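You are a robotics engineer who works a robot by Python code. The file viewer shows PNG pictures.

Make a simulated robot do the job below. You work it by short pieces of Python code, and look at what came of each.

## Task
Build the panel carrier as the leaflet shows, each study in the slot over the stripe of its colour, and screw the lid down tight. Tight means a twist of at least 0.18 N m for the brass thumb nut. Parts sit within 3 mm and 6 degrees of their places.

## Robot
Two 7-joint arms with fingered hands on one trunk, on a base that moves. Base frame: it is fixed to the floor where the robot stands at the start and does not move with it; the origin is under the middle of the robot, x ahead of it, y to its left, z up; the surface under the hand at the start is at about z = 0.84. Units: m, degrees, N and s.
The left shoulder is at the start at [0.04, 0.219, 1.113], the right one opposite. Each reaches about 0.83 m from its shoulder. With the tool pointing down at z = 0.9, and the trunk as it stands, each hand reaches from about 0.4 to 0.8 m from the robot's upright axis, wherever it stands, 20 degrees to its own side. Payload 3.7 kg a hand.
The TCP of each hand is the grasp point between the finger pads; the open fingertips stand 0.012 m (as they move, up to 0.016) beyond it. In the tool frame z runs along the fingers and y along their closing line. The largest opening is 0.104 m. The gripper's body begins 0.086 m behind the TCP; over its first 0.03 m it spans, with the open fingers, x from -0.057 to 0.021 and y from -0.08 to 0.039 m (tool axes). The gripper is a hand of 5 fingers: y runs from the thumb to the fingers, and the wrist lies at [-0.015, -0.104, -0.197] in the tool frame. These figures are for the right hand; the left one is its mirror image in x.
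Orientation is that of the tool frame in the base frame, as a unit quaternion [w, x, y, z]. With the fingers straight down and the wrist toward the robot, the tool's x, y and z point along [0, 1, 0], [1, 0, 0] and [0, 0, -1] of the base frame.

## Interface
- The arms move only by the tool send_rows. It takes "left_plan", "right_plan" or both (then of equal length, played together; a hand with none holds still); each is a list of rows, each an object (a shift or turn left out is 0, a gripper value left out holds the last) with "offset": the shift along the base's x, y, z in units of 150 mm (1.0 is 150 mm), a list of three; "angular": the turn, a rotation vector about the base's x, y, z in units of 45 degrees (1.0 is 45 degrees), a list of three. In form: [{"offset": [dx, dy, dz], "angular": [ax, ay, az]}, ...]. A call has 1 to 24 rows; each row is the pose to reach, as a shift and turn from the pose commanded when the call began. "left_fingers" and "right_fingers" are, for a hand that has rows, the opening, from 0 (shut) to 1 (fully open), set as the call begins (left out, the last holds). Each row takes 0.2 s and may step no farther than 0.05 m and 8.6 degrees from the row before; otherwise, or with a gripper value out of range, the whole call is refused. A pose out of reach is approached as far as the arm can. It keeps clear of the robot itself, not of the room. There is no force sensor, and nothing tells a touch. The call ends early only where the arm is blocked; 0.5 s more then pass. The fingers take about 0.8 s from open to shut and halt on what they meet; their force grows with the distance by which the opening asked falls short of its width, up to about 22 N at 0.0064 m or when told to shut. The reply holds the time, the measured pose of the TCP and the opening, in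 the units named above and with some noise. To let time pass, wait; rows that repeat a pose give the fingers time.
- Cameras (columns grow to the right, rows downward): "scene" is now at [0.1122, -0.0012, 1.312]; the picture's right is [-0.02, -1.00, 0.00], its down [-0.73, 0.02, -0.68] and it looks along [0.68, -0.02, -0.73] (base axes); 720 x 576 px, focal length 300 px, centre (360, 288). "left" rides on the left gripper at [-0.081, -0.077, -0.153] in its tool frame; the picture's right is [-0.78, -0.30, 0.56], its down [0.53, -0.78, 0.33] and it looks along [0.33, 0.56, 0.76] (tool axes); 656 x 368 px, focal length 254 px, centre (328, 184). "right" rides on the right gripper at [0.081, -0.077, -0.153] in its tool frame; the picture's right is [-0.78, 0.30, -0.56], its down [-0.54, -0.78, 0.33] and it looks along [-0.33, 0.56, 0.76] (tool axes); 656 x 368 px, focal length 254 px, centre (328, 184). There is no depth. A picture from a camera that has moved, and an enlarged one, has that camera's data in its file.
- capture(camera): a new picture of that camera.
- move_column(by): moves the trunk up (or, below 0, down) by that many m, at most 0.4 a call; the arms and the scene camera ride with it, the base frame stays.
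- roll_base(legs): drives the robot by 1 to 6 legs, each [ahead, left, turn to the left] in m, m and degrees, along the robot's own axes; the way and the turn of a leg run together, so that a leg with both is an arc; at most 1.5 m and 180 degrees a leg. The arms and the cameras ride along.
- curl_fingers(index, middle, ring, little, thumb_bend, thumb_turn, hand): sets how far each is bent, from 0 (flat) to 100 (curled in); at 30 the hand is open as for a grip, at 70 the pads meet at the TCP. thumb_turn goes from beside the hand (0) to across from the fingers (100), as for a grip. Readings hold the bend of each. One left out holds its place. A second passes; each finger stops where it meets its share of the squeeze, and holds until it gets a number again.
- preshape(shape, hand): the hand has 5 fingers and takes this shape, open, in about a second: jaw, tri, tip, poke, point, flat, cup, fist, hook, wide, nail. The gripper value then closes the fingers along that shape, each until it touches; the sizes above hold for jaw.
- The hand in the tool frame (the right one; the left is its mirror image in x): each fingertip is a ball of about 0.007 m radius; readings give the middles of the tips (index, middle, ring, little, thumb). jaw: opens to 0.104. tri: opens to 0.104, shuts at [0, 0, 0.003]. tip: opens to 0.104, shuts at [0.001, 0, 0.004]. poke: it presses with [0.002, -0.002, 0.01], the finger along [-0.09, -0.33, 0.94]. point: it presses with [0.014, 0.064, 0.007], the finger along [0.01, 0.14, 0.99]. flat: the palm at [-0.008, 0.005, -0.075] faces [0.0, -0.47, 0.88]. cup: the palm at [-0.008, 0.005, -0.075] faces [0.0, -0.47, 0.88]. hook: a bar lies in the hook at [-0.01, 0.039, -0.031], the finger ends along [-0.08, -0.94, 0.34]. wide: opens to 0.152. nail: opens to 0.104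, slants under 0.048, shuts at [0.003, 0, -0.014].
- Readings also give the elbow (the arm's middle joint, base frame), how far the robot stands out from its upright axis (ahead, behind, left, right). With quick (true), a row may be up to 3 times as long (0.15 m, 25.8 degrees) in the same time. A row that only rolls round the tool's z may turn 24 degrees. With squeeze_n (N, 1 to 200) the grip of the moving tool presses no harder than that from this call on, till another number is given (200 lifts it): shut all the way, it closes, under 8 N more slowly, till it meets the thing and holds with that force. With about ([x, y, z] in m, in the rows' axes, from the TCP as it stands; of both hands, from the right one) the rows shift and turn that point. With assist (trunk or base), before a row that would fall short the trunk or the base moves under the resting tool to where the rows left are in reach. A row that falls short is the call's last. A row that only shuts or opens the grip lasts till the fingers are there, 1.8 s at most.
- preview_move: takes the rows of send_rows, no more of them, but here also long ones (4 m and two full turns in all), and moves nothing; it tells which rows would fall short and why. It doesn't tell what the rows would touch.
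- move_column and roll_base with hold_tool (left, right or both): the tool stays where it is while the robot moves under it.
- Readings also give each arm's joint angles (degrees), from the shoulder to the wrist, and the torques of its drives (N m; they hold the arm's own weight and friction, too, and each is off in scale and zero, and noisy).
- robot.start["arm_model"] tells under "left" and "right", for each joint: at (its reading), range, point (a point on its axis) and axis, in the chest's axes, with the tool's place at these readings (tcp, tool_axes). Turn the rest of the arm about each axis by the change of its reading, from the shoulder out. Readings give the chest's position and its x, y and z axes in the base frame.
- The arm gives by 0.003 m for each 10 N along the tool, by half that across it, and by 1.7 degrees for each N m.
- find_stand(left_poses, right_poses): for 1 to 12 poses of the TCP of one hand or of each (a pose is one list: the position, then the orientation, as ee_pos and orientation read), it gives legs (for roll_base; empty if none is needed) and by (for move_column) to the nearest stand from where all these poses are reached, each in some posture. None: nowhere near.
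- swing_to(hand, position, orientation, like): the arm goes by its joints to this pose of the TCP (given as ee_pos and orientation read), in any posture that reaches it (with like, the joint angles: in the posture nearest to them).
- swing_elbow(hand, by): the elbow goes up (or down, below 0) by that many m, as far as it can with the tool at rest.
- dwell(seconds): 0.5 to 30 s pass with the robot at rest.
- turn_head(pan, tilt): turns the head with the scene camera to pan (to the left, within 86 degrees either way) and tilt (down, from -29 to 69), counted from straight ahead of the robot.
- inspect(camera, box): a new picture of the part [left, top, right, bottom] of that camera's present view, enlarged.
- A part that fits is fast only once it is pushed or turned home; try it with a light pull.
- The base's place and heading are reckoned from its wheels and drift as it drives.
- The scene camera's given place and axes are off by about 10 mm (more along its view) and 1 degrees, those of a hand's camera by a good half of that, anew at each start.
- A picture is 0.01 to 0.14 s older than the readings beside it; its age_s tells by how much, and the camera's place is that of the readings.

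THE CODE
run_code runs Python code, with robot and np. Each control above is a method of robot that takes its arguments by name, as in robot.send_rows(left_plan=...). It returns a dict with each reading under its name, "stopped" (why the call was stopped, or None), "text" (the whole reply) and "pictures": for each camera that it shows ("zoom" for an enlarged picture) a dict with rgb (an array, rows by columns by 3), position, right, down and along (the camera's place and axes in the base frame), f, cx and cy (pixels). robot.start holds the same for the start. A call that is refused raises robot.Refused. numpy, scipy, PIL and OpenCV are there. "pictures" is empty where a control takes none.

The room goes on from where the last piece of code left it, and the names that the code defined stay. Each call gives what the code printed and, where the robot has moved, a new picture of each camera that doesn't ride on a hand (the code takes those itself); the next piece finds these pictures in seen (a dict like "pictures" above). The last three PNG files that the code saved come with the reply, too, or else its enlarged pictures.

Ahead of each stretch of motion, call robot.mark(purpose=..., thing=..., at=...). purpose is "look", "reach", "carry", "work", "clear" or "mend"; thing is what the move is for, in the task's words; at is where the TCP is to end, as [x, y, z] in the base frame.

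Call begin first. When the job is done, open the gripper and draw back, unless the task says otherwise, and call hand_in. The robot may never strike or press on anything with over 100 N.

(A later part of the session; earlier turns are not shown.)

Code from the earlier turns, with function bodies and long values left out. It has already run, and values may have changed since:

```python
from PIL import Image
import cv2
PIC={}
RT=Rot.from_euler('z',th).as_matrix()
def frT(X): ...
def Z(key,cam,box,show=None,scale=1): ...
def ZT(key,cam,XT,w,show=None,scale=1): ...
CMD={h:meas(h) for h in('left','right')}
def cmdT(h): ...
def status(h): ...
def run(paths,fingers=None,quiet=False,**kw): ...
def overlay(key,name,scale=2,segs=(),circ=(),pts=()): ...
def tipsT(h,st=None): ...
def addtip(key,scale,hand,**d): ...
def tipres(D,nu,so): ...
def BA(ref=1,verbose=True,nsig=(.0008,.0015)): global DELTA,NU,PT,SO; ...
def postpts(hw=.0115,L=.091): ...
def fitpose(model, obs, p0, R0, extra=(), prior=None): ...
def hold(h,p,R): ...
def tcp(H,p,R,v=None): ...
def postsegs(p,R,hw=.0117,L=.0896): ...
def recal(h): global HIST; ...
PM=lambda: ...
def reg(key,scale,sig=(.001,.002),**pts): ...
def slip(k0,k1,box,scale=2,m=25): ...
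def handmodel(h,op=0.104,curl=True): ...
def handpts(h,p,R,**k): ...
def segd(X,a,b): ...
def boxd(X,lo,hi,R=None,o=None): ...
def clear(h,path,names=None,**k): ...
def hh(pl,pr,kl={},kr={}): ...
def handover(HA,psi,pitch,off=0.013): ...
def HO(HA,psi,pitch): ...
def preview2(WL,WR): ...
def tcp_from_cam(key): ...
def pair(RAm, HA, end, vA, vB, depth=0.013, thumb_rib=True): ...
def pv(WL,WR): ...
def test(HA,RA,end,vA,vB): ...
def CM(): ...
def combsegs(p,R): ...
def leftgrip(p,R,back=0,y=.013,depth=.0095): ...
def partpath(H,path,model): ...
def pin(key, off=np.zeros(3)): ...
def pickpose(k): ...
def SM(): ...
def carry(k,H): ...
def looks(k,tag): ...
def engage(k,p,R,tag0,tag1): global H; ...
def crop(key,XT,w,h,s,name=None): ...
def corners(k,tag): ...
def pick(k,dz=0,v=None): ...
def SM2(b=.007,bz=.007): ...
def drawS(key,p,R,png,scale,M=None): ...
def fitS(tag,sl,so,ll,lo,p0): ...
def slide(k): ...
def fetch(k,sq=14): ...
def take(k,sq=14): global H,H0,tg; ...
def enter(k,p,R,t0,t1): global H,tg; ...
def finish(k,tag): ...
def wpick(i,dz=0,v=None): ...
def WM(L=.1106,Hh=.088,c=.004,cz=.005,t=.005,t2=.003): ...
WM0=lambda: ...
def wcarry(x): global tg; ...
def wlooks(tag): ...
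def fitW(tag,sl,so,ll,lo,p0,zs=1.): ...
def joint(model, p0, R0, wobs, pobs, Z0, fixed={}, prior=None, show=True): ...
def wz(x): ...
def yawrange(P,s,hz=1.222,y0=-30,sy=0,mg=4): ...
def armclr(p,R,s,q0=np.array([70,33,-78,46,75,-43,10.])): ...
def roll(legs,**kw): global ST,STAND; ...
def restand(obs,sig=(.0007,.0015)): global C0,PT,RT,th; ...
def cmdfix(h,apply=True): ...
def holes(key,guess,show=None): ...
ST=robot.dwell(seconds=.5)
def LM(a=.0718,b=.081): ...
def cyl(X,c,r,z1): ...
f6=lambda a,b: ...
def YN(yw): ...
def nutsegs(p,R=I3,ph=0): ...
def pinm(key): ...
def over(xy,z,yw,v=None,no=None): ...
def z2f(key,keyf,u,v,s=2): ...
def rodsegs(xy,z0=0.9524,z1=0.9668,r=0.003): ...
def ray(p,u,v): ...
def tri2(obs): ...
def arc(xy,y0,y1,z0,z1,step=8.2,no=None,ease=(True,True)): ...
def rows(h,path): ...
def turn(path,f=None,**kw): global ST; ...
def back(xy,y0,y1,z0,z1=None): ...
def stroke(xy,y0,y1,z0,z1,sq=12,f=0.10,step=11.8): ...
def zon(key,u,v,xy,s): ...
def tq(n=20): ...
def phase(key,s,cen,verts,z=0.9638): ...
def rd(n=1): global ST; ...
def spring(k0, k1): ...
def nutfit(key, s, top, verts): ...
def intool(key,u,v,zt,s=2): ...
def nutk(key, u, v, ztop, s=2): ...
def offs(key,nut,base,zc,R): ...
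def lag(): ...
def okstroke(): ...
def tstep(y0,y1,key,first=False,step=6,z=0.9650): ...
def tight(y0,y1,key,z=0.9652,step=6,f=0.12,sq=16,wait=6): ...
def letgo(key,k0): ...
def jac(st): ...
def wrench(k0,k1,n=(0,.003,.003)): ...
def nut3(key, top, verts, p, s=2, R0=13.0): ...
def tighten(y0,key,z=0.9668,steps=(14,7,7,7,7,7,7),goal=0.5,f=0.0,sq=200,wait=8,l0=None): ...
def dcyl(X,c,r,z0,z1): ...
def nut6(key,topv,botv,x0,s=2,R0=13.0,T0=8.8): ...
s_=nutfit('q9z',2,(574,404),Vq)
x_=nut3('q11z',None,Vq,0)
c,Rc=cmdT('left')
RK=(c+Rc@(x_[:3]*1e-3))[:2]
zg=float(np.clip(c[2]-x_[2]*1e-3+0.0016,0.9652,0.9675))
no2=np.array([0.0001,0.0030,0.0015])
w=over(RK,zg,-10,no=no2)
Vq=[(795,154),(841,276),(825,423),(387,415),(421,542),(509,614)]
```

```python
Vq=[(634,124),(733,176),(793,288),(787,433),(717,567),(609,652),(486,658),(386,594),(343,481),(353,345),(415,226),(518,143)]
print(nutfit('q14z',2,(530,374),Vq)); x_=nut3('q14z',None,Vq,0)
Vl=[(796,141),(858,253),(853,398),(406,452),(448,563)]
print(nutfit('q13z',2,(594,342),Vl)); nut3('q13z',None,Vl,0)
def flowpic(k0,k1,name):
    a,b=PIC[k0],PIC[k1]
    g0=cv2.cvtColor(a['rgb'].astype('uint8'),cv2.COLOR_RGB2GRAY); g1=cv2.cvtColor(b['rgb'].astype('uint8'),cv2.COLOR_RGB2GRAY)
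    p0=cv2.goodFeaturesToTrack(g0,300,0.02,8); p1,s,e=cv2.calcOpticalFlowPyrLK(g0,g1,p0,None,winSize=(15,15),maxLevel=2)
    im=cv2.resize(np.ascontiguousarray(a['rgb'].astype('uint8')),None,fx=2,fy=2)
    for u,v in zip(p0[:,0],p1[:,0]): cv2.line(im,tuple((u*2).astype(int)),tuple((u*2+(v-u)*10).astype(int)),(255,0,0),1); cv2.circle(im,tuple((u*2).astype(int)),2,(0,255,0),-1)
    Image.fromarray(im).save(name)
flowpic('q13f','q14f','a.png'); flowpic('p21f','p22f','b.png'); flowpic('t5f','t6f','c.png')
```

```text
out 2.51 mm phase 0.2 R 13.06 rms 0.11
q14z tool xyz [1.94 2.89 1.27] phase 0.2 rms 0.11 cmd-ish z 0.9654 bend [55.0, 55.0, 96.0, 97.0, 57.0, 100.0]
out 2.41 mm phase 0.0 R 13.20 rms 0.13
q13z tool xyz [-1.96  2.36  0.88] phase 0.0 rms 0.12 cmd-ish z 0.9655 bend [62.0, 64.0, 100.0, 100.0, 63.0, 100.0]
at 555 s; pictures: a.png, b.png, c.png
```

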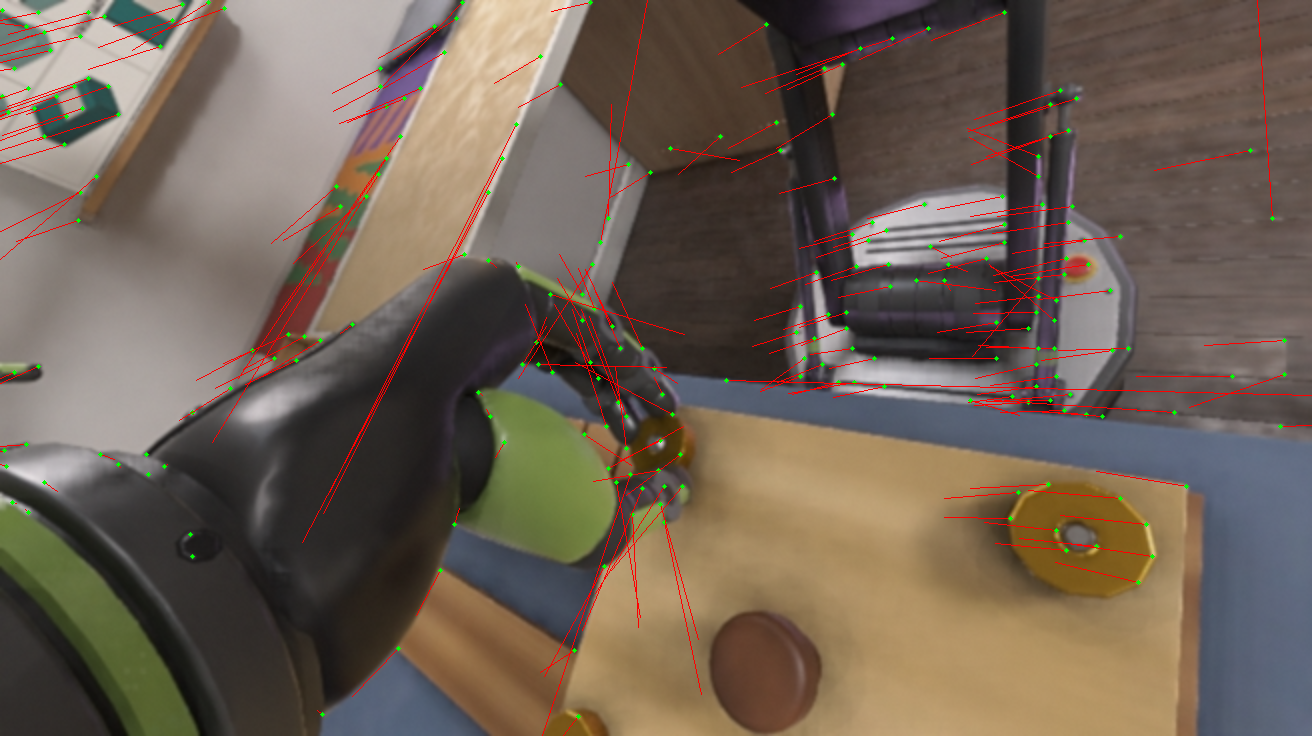

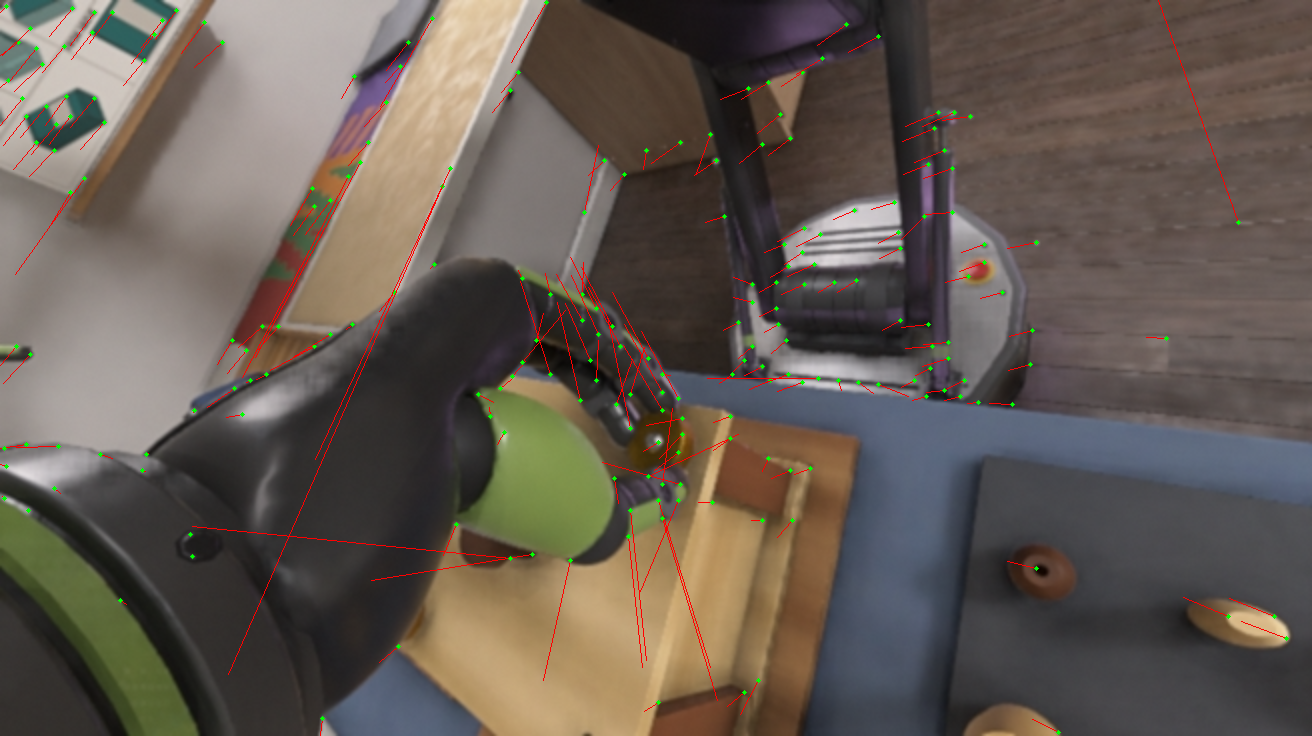

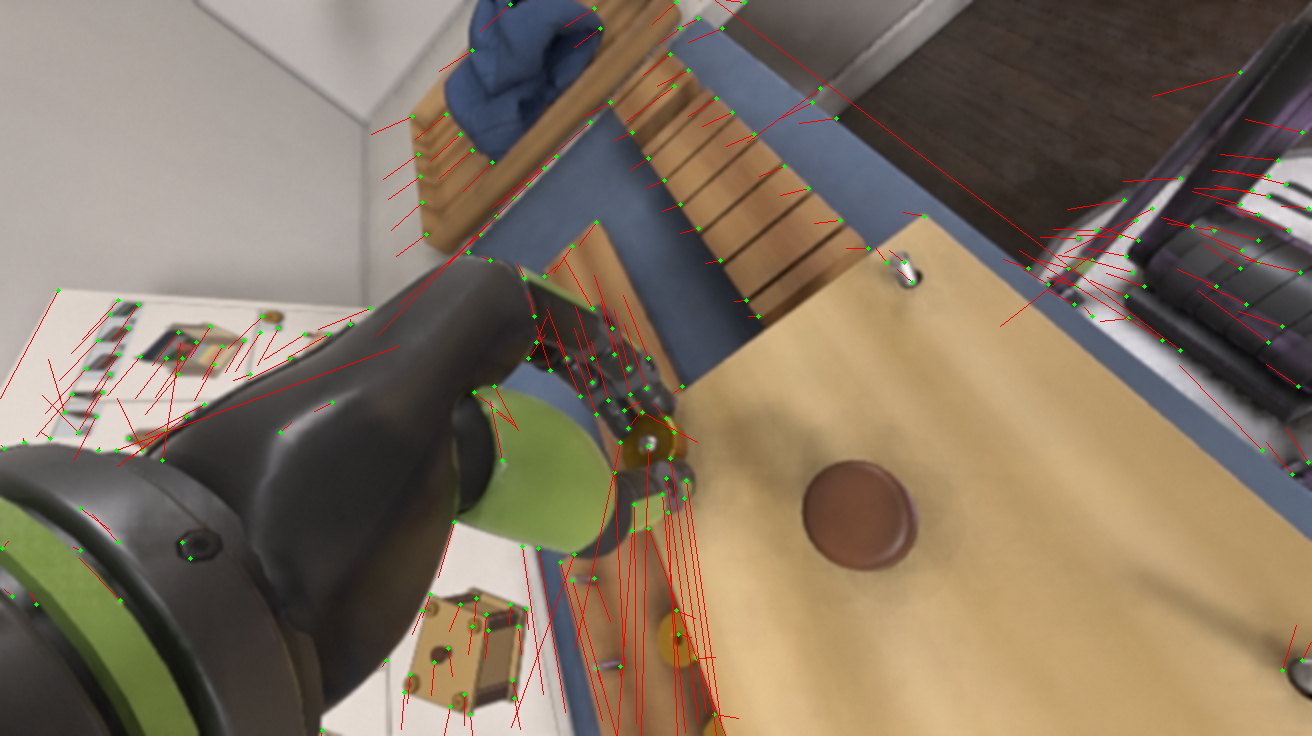

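```python
EC=np.array([-0.0009,0.0004,0])
c,Rc=cmdT('left'); RK=(c+Rc@(x_[:3]*1e-3+EC))[:2]; print(RK)
no2=np.array([-0.0003,0.0030,0.0015])+EC
zg=c[2]+0.0003
yend=tighten(-141,'q15',z=zg,steps=(22,10,8,8,7,7,7,7),goal=0.55,wait=7,l0=0.25)
Z('q15f','left',[0,0,656,368]); Z('q15z','left',[295,200,365,245],'a.png',2)
```

```text
[-0.057  -0.0611]
left T [-0.0534 -0.0609  0.966 ] ypr [-162.9   -1.3   -0.5] err mm [-0.1  0.3 -1.1] deg [0.42 0.23 0.09] open 0.0156 q [91.2, 22.3, -103.6, 82.6, 130.1, -88.0, -107.8] t 557.8
   yaw -163 lag -0.16 asym 3.3 gap 30.8 thumb x -1.2 tq [14.05, 2.08, 5.21, -0.58, 0.55, -1.34, 0.12] [61.0, 64.0, 100.0, 100.0, 65.0, 100.0]
left T [-0.0538 -0.0614  0.9659] ypr [-172.8   -1.4   -0.3] err mm [-0.3  0.5 -1.2] deg [0.26 0.26 0.16] open 0.0154 q [90.8, 19.3, -103.0, 80.7, 127.9, -93.2, -114.7] t 558.6
   yaw -173 lag -0.09 asym 1.9 gap 29.8 thumb x 1.2 tq [13.99, 2.17, 5.21, -0.36, 0.16, -1.2, 0.08] [62.0, 63.0, 100.0, 100.0, 65.0, 100.0]
left T [-0.0539 -0.0635  0.966 ] ypr [179.   -1.7  -0.3] err mm [-0.4 -1.1 -1.1] deg [0.3  0.47 0.01] open 0.0154 q [91.3, 16.7, -104.1, 79.2, 127.0, -96.7, -121.0] t 559.5
   yaw -181 lag -0.24 asym 1.9 gap 29.9 thumb x 0.1 tq [14.1, 1.76, 5.23, -0.8, 0.28, -1.42, 0.19] [62.0, 63.0, 100.0, 100.0, 65.0, 100.0]
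left T [-0.0536 -0.0633  0.9654] ypr [171.3  -1.5  -0.3] err mm [ 0.2 -0.4 -1.7] deg [0.38 0.27 0.28] open 0.0152 q [91.1, 14.6, -103.9, 78.7, 124.8, -99.8, -126.0] t 560.3
   yaw -189 lag 0.03 asym 2.5 gap 30.7 thumb x -1.0 tq [13.51, 1.61, 5.18, -1.21, 0.1, -1.1, 0.1] [62.0, 64.0, 100.0, 100.0, 65.0, 100.0]
left T [-0.0539 -0.0634  0.9654] ypr [164.2  -1.6  -0.2] err mm [ 0.1 -0.2 -1.7] deg [0.27 0.36 0.15] open 0.0153 q [91.0, 13.0, -103.8, 78.5, 122.6, -102.7, -130.9] t 561.1
   yaw -196 lag -0.10 asym 3.4 gap 30.3 thumb x -2.4 tq [13.7, 1.54, 4.21, -0.94, -0.05, -1.7, 0.09] [62.0, 64.0, 100.0, 100.0, 65.0, 100.0]
left T [-0.0532 -0.0635  0.9657] ypr [156.9  -1.5  -0.2] err mm [ 1.1  0.1 -1.4] deg [ 0.32  0.17 -0.07] open 0.016 q [92.9, 11.1, -105.7, 78.7, 122.0, -104.2, -136.4] t 562.1
   yaw -203 lag -0.32 asym 2.4 gap 29.9 thumb x -0.7 tq [14.28, 1.31, 5.05, -1.46, 0.06, -1.36, 0.13] [62.0, 64.0, 100.0, 100.0, 65.0, 100.0]
left T [-0.0534 -0.0633  0.9657] ypr [150.1  -1.4  -0.4] err mm [ 1.2  0.5 -1.4] deg [0.46 0.01 0.09] open 0.0159 q [93.0, 9.8, -105.7, 79.5, 119.4, -106.0, -140.8] t 562.9
   yaw -210 lag -0.16 asym 2.4 gap 29.9 thumb x 0.4 tq [14.27, 1.18, 5.19, -0.97, 0.34, -1.45, 0.11] [62.0, 64.0, 100.0, 100.0, 64.0, 100.0]
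left T [-0.0557 -0.0638  0.966 ] ypr [143.3  -1.6  -0.3] err mm [-0.7  0.3 -1.1] deg [0.47 0.17 0.28] open 0.0159 q [93.2, 8.8, -105.7, 80.7, 117.0, -107.7, -145.0] t 564.1
   yaw -217 lag 0.03 asym 2.0 gap 29.7 thumb x 0.4 tq [13.64, 1.48, 5.59, 0.48, 1.09, -1.43, 0.09] [62.0, 64.0, 100.0, 100.0, 64.0, 100.0]
at 564 s; pictures: scene, a.png
```

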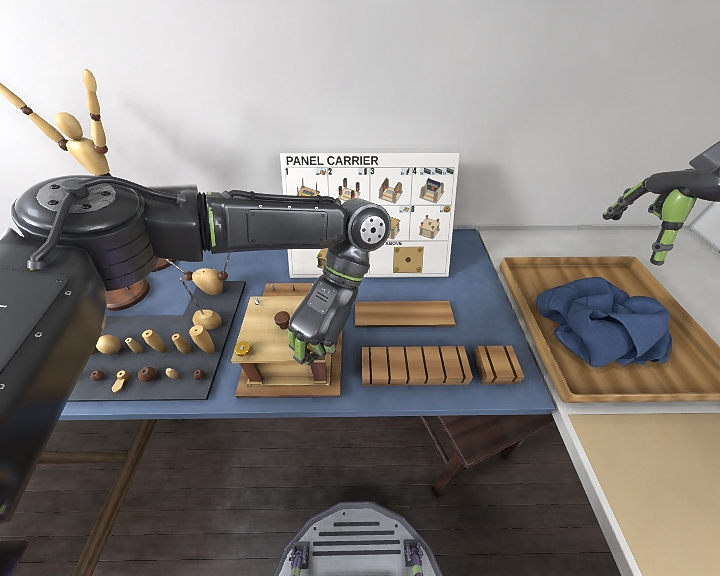

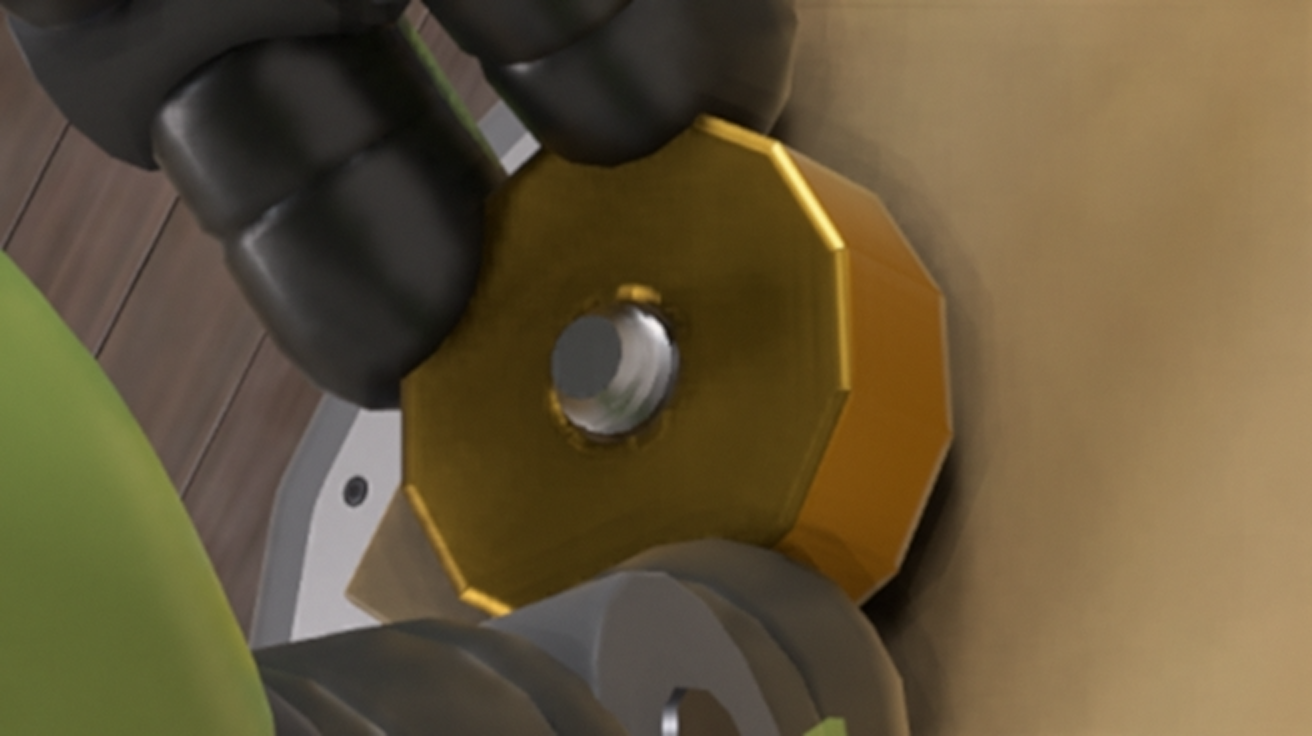

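```python
Vq=[(778,143),(843,247),(847,390),(407,487),(463,598),(402,379)]
print(nutfit('q15z',2,(587,356),Vq[:5])); nut3('q15z',None,Vq[:5],0)
print(ST["left joints allow a turn about the tool's z of"])
print(pv([over(RK,zg,a,no=no2) for a in(-225,-235,-245,-255)],None))
Z('q15s','scene',[200,270,380,414],'b.png',1.5)
```

```text
out 2.68 mm phase 19.6 R 12.95 rms 0.08
q15z tool xyz [-0.13  3.17  3.49] phase 19.6 rms 0.08 cmd-ish z 0.966 bend [62.0, 64.0, 100.0, 100.0, 64.0, 100.0]
[40.0, -140.0]
every row is in reach
at 564 s; pictures: scene, b.png
```

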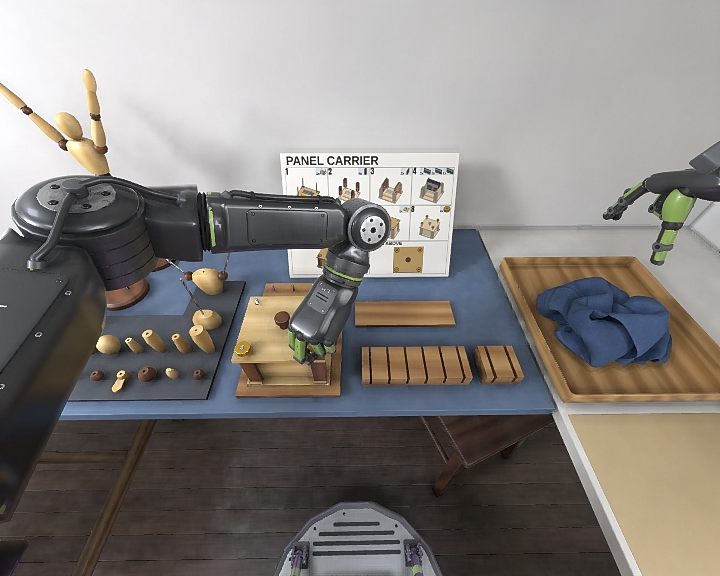

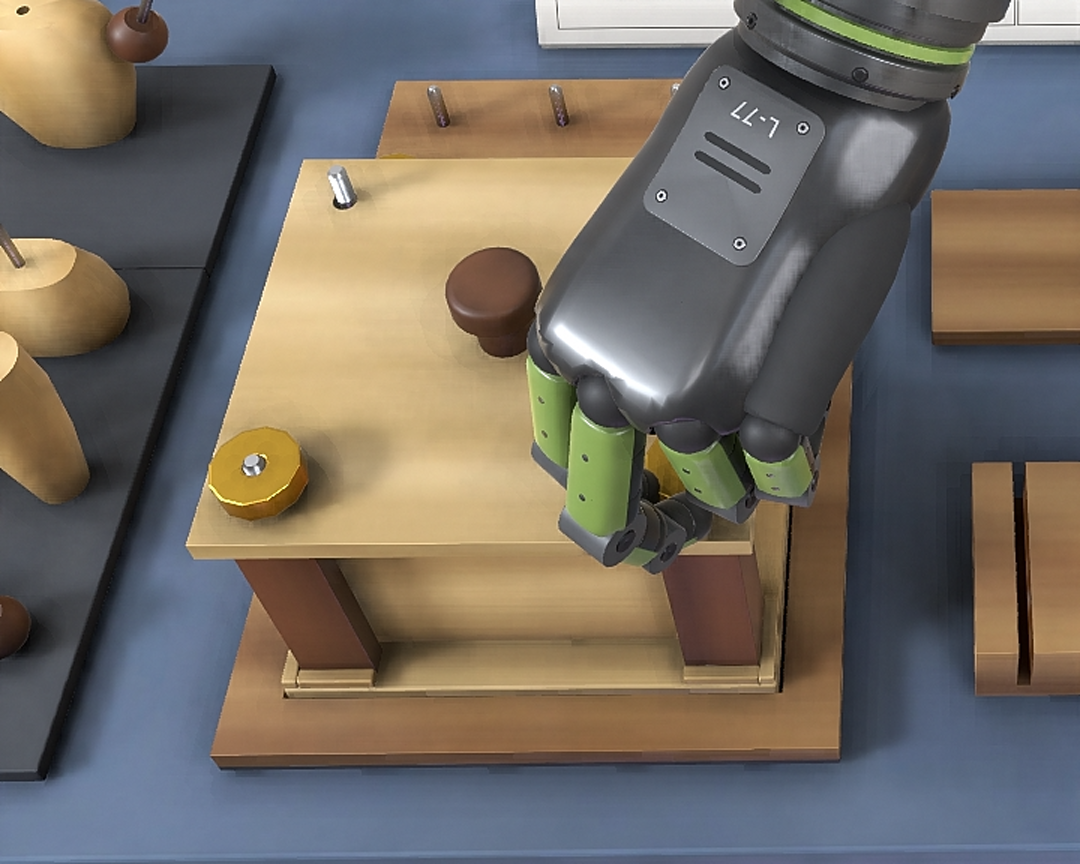

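```python
def more(y,key,z,steps,goal=0.55,l0=0.15):
    for d in steps:
        turn(arc(RK,y,y-d,CMD['left'][0][2],z,step=5,no=no2,ease=(False,False))); y-=d
        t=np.array(ST['left_fingertips'])*1000; l,e=lag(); a=t[0,1]-t[1,1]; gap=(t[0,1]+t[1,1])/2-t[4,1]
        print('   yaw',y,'lag %.2f'%(l-l0),'asym %.1f gap %.1f thumb x %.1f'%(a,gap,t[4,0]),'tq',ST['left_joint torques'],ST['left_bend'])
        if l-l0>=goal or abs(a)>5.5 or gap<24 or np.hypot(e[0],e[1])>3.3: break
    Z(key+'z','left',[295,200,365,245],'a.png',2); Z(key+'f','left',[0,0,656,368])
    return y
yend=more(-217,'q16',zg-0.0006,(9,8,8,7))
```

```text
left T [-0.0562 -0.0647  0.9655] ypr [134.4  -1.7  -0.3] err mm [-0.7 -0.3 -1. ] deg [0.55 0.11 0.38] open 0.0153 q [93.4, 7.7, -105.8, 82.9, 113.4, -109.4, -150.7] t 565.0
   yaw -226 lag 0.23 asym 2.4 gap 30.2 thumb x 1.1 tq [13.26, 0.94, 5.5, -0.6, 0.53, -1.7, 0.13] [62.0, 64.0, 100.0, 100.0, 64.0, 100.0]
left T [-0.0573 -0.0645  0.9664] ypr [125.9  -1.7  -0.2] err mm [-1.3  0.  -0.1] deg [ 0.51  0.14 -0.09] open 0.0152 q [94.3, 6.6, -107.2, 85.1, 110.6, -109.6, -156.5] t 565.7
   yaw -234 lag -0.24 asym 1.6 gap 30.7 thumb x 1.7 tq [13.16, 0.56, 5.19, -0.06, 0.93, -1.73, 0.01] [63.0, 64.0, 100.0, 100.0, 64.0, 100.0]
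left T [-0.0575 -0.065   0.9663] ypr [118.   -1.3  -0. ] err mm [-1.1 -0.3 -0.2] deg [0.14 0.03 0.01] open 0.0161 q [94.7, 6.2, -107.3, 87.6, 107.1, -110.1, -161.6] t 566.5
   yaw -242 lag -0.14 asym 3.4 gap 30.0 thumb x 0.7 tq [13.51, 1.26, 5.74, -0.55, 0.21, -1.18, 0.13] [62.0, 64.0, 100.0, 100.0, 64.0, 100.0]
left T [-0.0583 -0.0648  0.9659] ypr [111.3  -1.6  -0.4] err mm [-1.5 -0.  -0.6] deg [ 0.48 -0.24  0.31] open 0.0162 q [95.1, 5.8, -107.5, 90.1, 104.2, -110.4, -165.5] t 567.4
   yaw -249 lag 0.16 asym 3.4 gap 30.0 thumb x 0.7 tq [12.79, 1.17, 5.75, -0.5, 0.33, -1.1, -0.01] [62.0, 64.0, 100.0, 100.0, 64.0, 100.0]
at 567 s; pictures: scene, a.png
```

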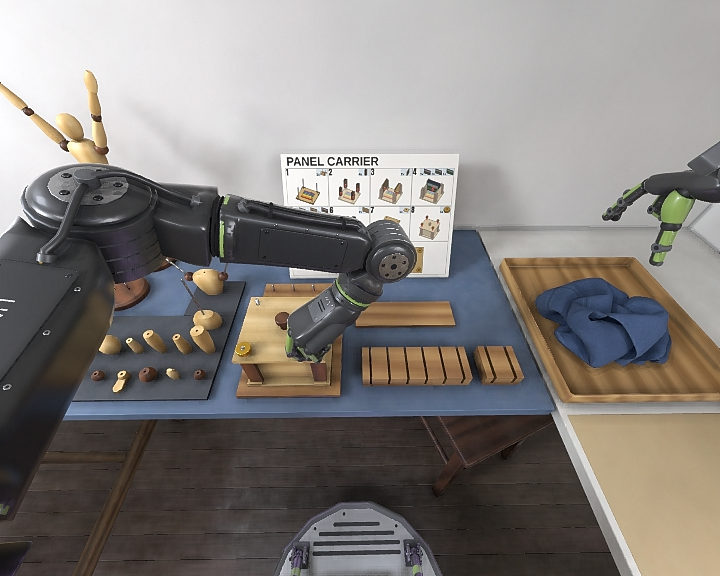

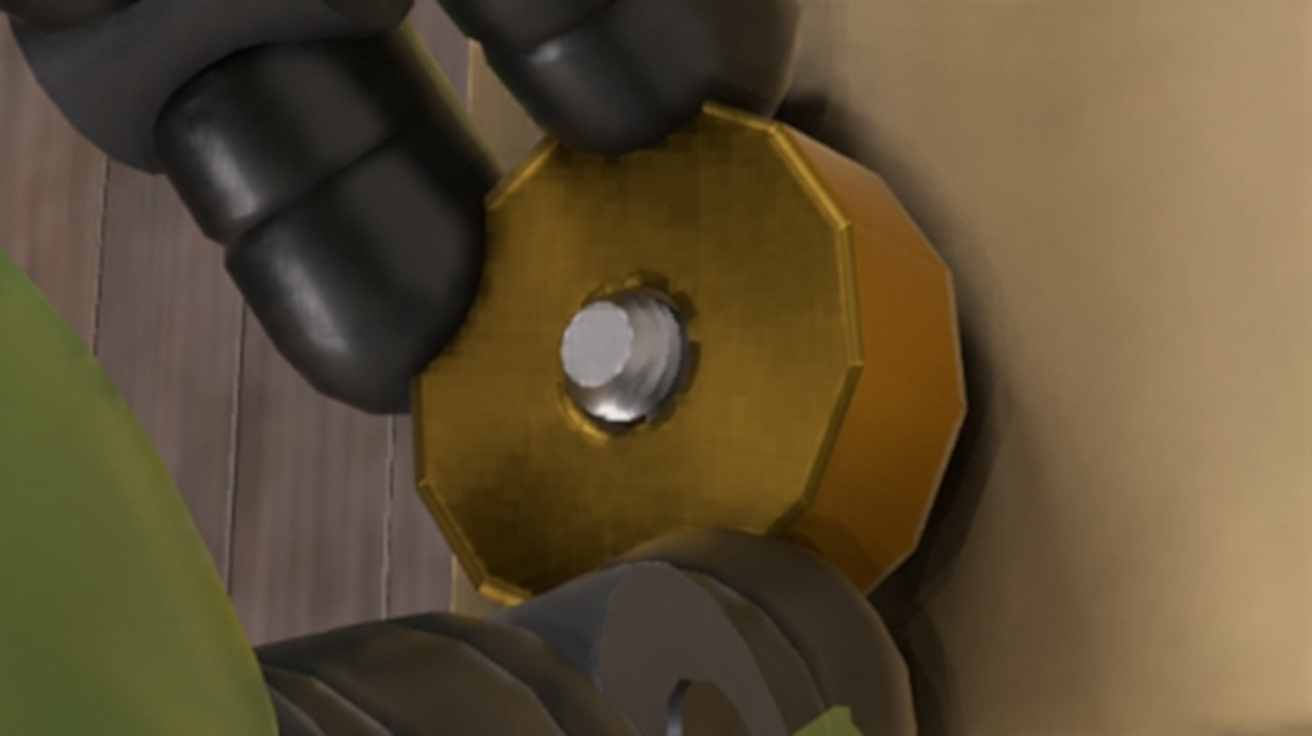

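```python
Vq=[(776,121),(852,225),(862,365),(811,505),(479,591),(417,484)]
print(nutfit('q16z',2,(596,344),Vq)); nut3('q16z',None,Vq,0)
NO=no2.copy()
back(RK,-249,-70,CMD['left'][0][2],0.9665)
print(ST['left_joint torques'])
Z('q17z','left',[295,200,365,245],'a.png',2)
ZT('q17s','scene',(-0.055,-0.062,0.962),50,'c.png',1.5)
ZT('q17s2','scene',(-0.055,0.062,0.962),50,'b.png',1.5)
```

```text
out 2.65 mm phase 19.9 R 13.00 rms 0.09
q16z tool xyz [-1.35  2.93  2.43] phase 19.9 rms 0.09 cmd-ish z 0.9659 bend [62.0, 64.0, 100.0, 100.0, 64.0, 100.0]
left T [-0.0579 -0.0581  0.9669] ypr [-69.6  -1.1  -0.4] err mm [-0.8 -0.7  0.4] deg [-0.02  0.37  0.36] open 0.0409 q [110.9, 42.0, -128.0, 121.4, 85.8, -24.1, 8.5] t 571.7
[10.22, -0.22, 5.26, -0.58, -0.12, 1.06, 0.07]
at 572 s; pictures: scene, a.png, c.png, b.png
```

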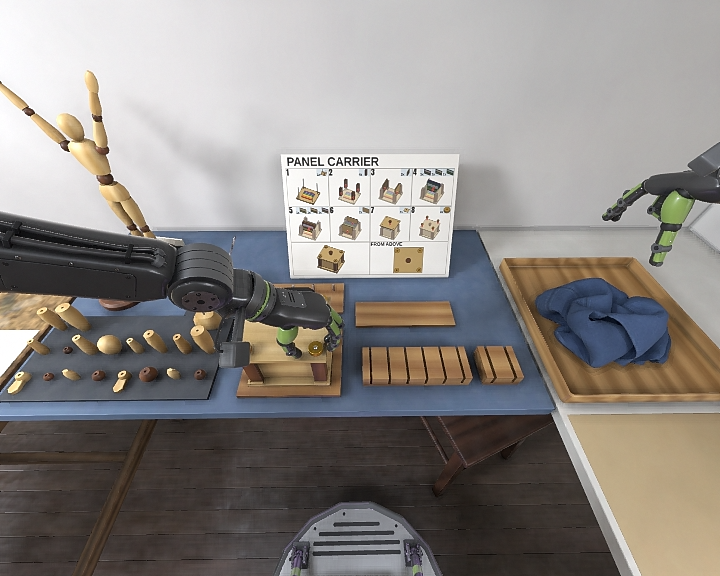

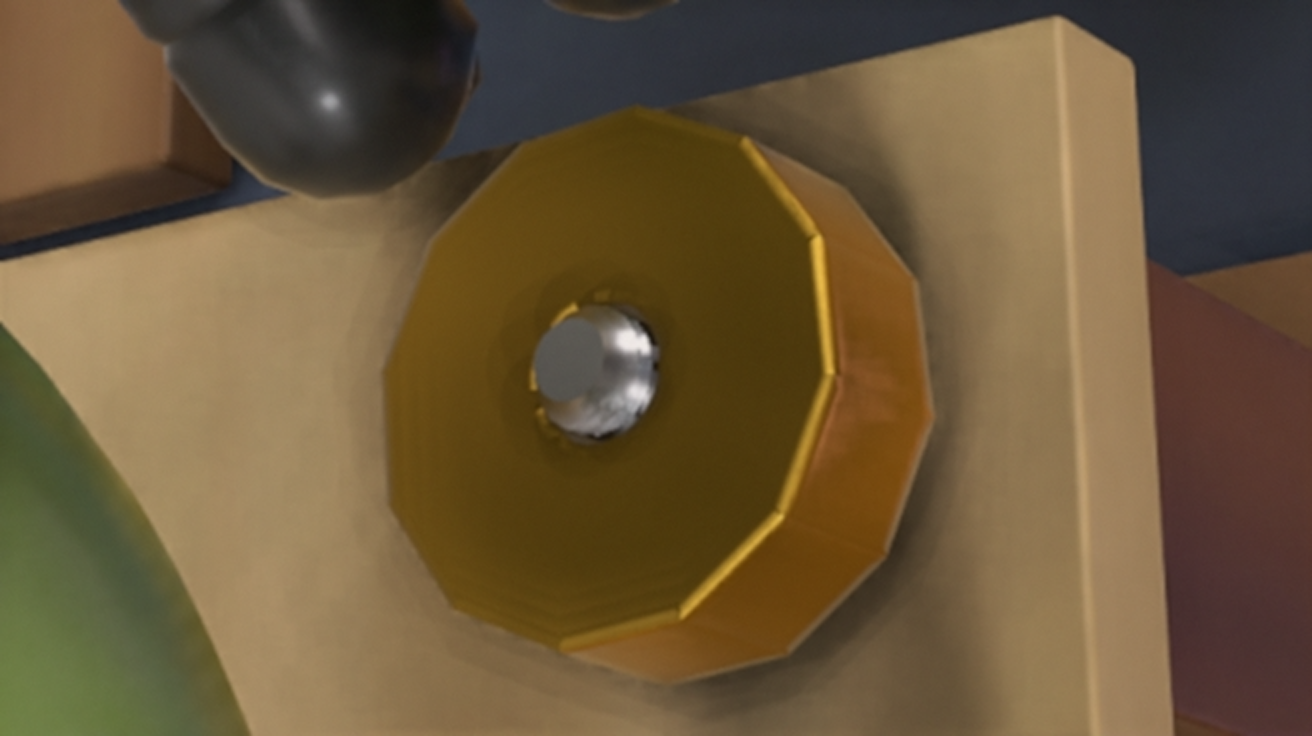

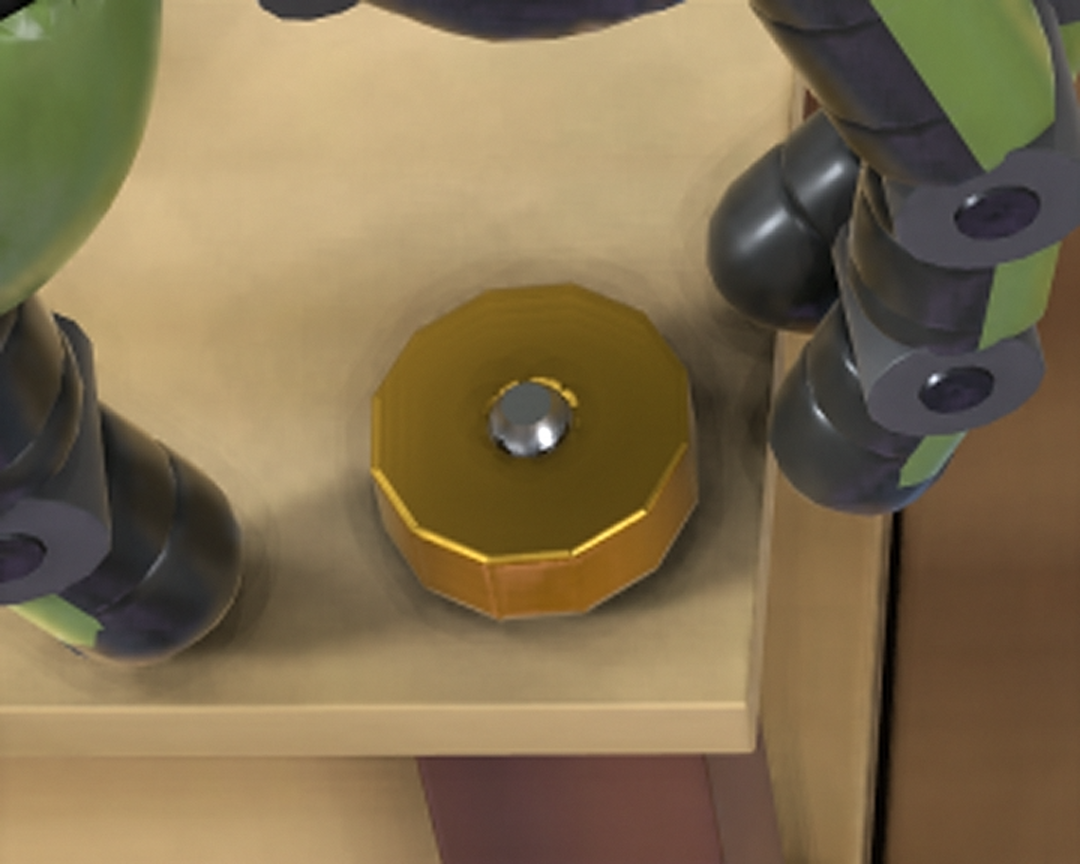

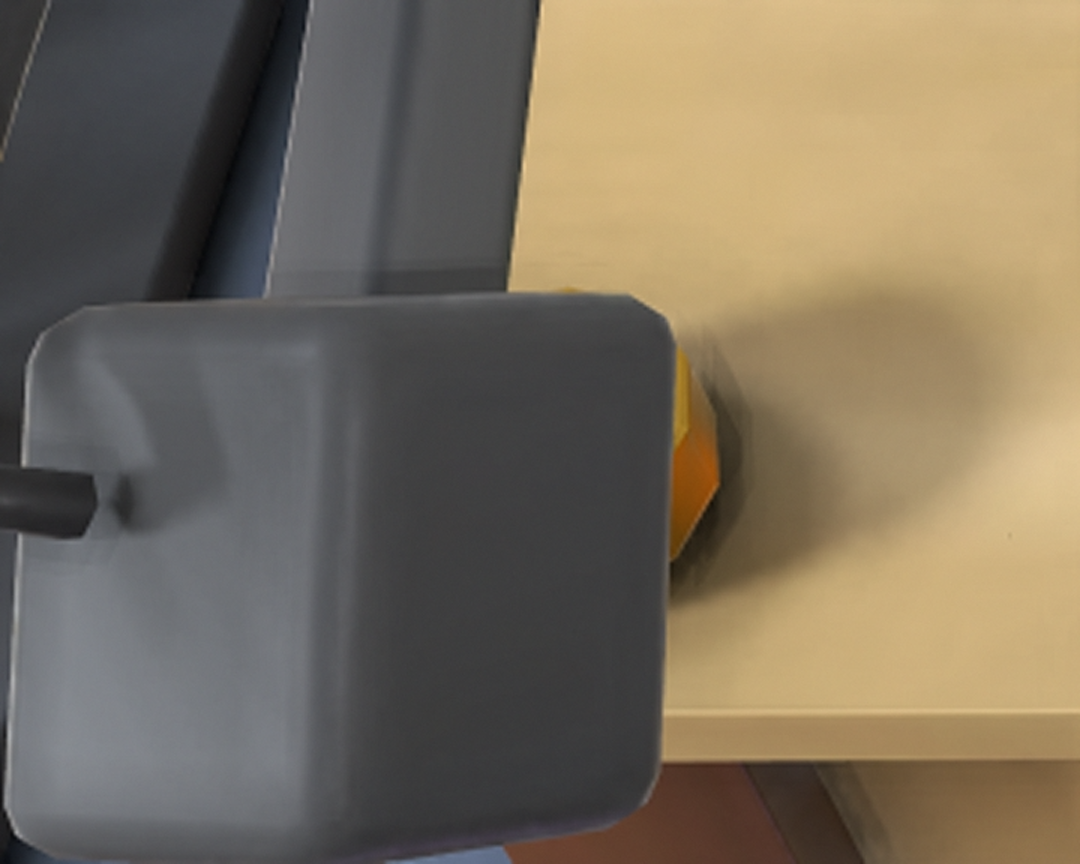

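```python
Vq=[(637,107),(747,138),(820,236),(836,374),(783,514),(684,616),(563,651),(452,607),(387,501),(384,371),(429,243),(520,145)]
print(nutfit('q17z',2,(568,359),Vq)); x_=nut3('q17z',None,Vq,0)
c,Rc=cmdT('left'); RK=(c+Rc@(x_[:3]*1e-3+EC))[:2]; zg=float(np.clip(c[2]-x_[2]*1e-3+0.0015,0.9652,0.9675)); print(RK,zg)
no2=np.array([-0.0003,0.0030,0.0015])+EC
yend=tighten(-70,'q18',z=zg,steps=(16,9,8,8,8,8,8,8),goal=0.55,wait=7,l0=0.2)
Z('q18z','left',[295,200,365,245],'a.png',2); Z('q18f','left',[0,0,656,368])
ZT('q18s','scene',(-0.055,-0.062,0.962),50,'c.png',1.5)
```

```text
out 2.59 mm phase 20.0 R 13.02 rms 0.11
q17z tool xyz [0.17 2.91 2.11] phase 20.0 rms 0.11 cmd-ish z 0.9669 bend [54.0, 54.0, 95.0, 96.0, 53.0, 100.0]
[-0.0566 -0.0609] 0.9658932471892815
left T [-0.0554 -0.0583  0.9641] ypr [-86.   -1.3  -0.3] err mm [ 0.2 -0.9 -1.8] deg [-0.16  0.34 -0.06] open 0.0177 q [101.3, 44.4, -116.2, 114.2, 109.9, -34.7, -30.6] t 575.4
   yaw -86 lag -0.26 asym 4.3 gap 29.8 thumb x -1.5 tq [10.54, 0.28, 5.9, 0.89, 0.82, 0.27, 0.11] [61.0, 65.0, 100.0, 100.0, 64.0, 100.0]
left T [-0.0551 -0.0584  0.964 ] ypr [-94.8  -1.5  -0.5] err mm [-0.1 -0.8 -1.9] deg [-0.21  0.5   0.14] open 0.0177 q [97.3, 43.7, -111.0, 110.1, 116.9, -41.9, -44.8] t 576.3
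   yaw -95 lag -0.06 asym 4.7 gap 30.0 thumb x -1.5 tq [11.15, 0.28, 6.09, 0.63, 1.11, -0.15, 0.06] [61.0, 65.0, 100.0, 100.0, 64.0, 100.0]
left T [-0.0545 -0.0585  0.9654] ypr [-102.7   -1.6   -0.5] err mm [ 0.1 -0.7 -0.5] deg [-0.27  0.57  0.34] open 0.0178 q [95.0, 42.0, -108.6, 106.1, 121.9, -47.4, -55.4] t 577.0
   yaw -103 lag 0.14 asym 5.5 gap 30.4 thumb x -1.5 tq [11.24, 0.66, 5.67, 0.41, 0.83, -0.09, 0.06] [61.0, 65.0, 100.0, 100.0, 64.0, 100.0]
at 577 s; pictures: scene, a.png, c.png
```

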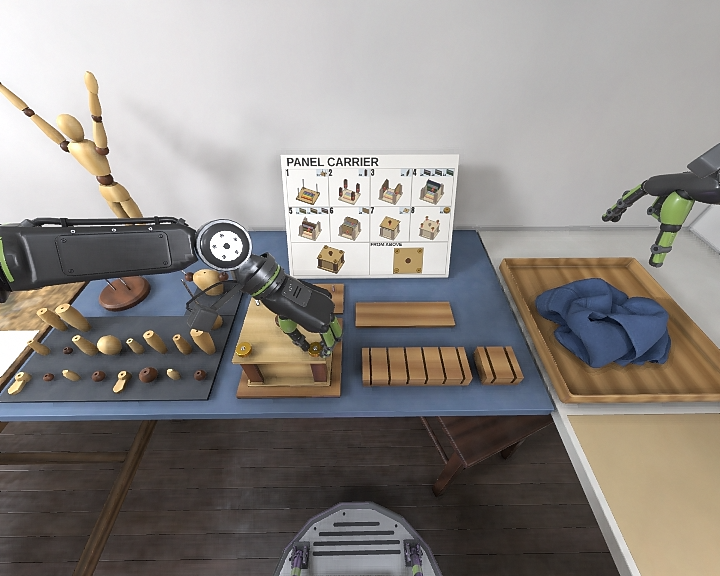

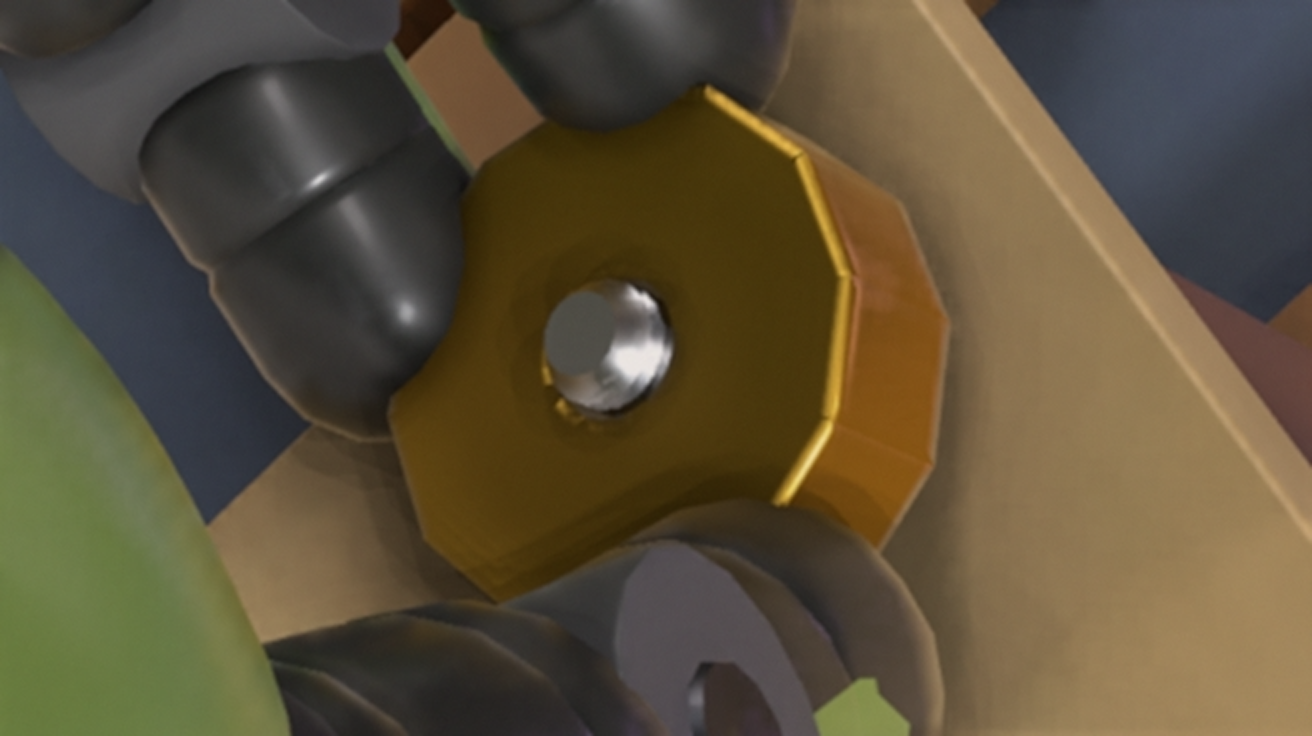

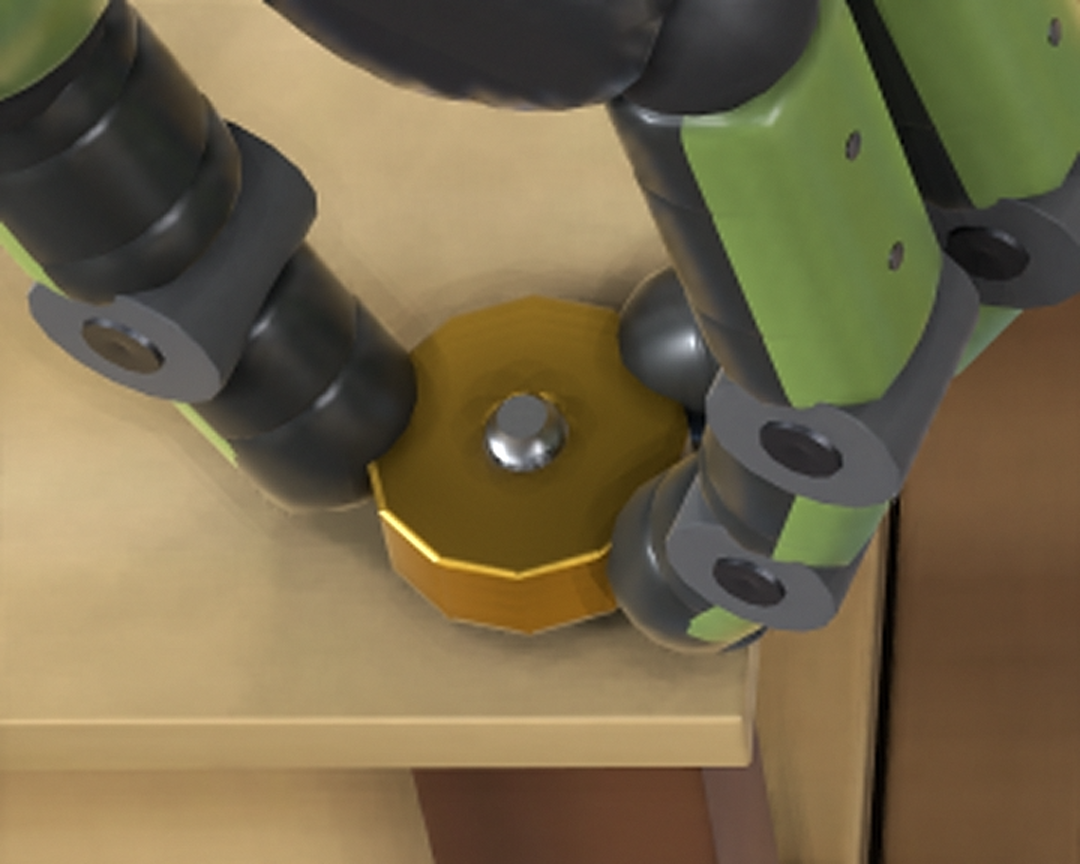

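```python
def more(y,key,z,steps,goal=0.55,l0=0.15,amax=7):
    for d in steps:
        turn(arc(RK,y,y-d,CMD['left'][0][2],z,step=5,no=no2,ease=(False,False))); y-=d
        t=np.array(ST['left_fingertips'])*1000; l,e=lag(); a=t[0,1]-t[1,1]; gap=(t[0,1]+t[1,1])/2-t[4,1]
        print('   yaw',y,'lag %.2f'%(l-l0),'asym %.1f gap %.1f thumb x %.1f'%(a,gap,t[4,0]),'tq',ST['left_joint torques'],ST['left_bend'])
        if l-l0>=goal or abs(a)>amax or gap<24 or np.hypot(e[0],e[1])>3.3: break
    Z(key+'z','left',[295,200,365,245],'a.png',2); ZT(key+'s','scene',(RK[0]+.001,RK[1]-.001,0.962),50,'c.png',1.5); Z(key+'f','left',[0,0,656,368])
    return y
yend=more(-103,'q19',zg,(7,7,7),goal=0.6,l0=0.15)
```

```text
left T [-0.0542 -0.0592  0.9654] ypr [-109.4   -1.6   -0.4] err mm [ 0.1 -1.1 -0.5] deg [-0.26  0.52  0.57] open 0.0175 q [93.2, 40.4, -106.2, 103.1, 124.3, -52.9, -62.8] t 577.7
   yaw -110 lag 0.42 asym 4.0 gap 29.6 thumb x -1.5 tq [11.05, 0.78, 5.66, 0.93, 1.11, -0.56, 0.05] [61.0, 65.0, 100.0, 100.0, 64.0, 100.0]
left T [-0.0535 -0.0601  0.9662] ypr [-116.1   -1.6   -0.2] err mm [ 0.4 -1.7  0.3] deg [-0.3   0.37  0.92] open 0.0168 q [91.9, 38.5, -104.3, 100.0, 126.0, -58.1, -69.4] t 578.4
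   yaw -117 lag 0.77 asym 4.0 gap 29.6 thumb x -0.6 tq [11.11, 0.65, 5.34, 0.82, 1.15, -0.8, 0.01] [61.0, 65.0, 100.0, 100.0, 64.0, 100.0]
at 578 s; pictures: scene, a.png, c.png
```

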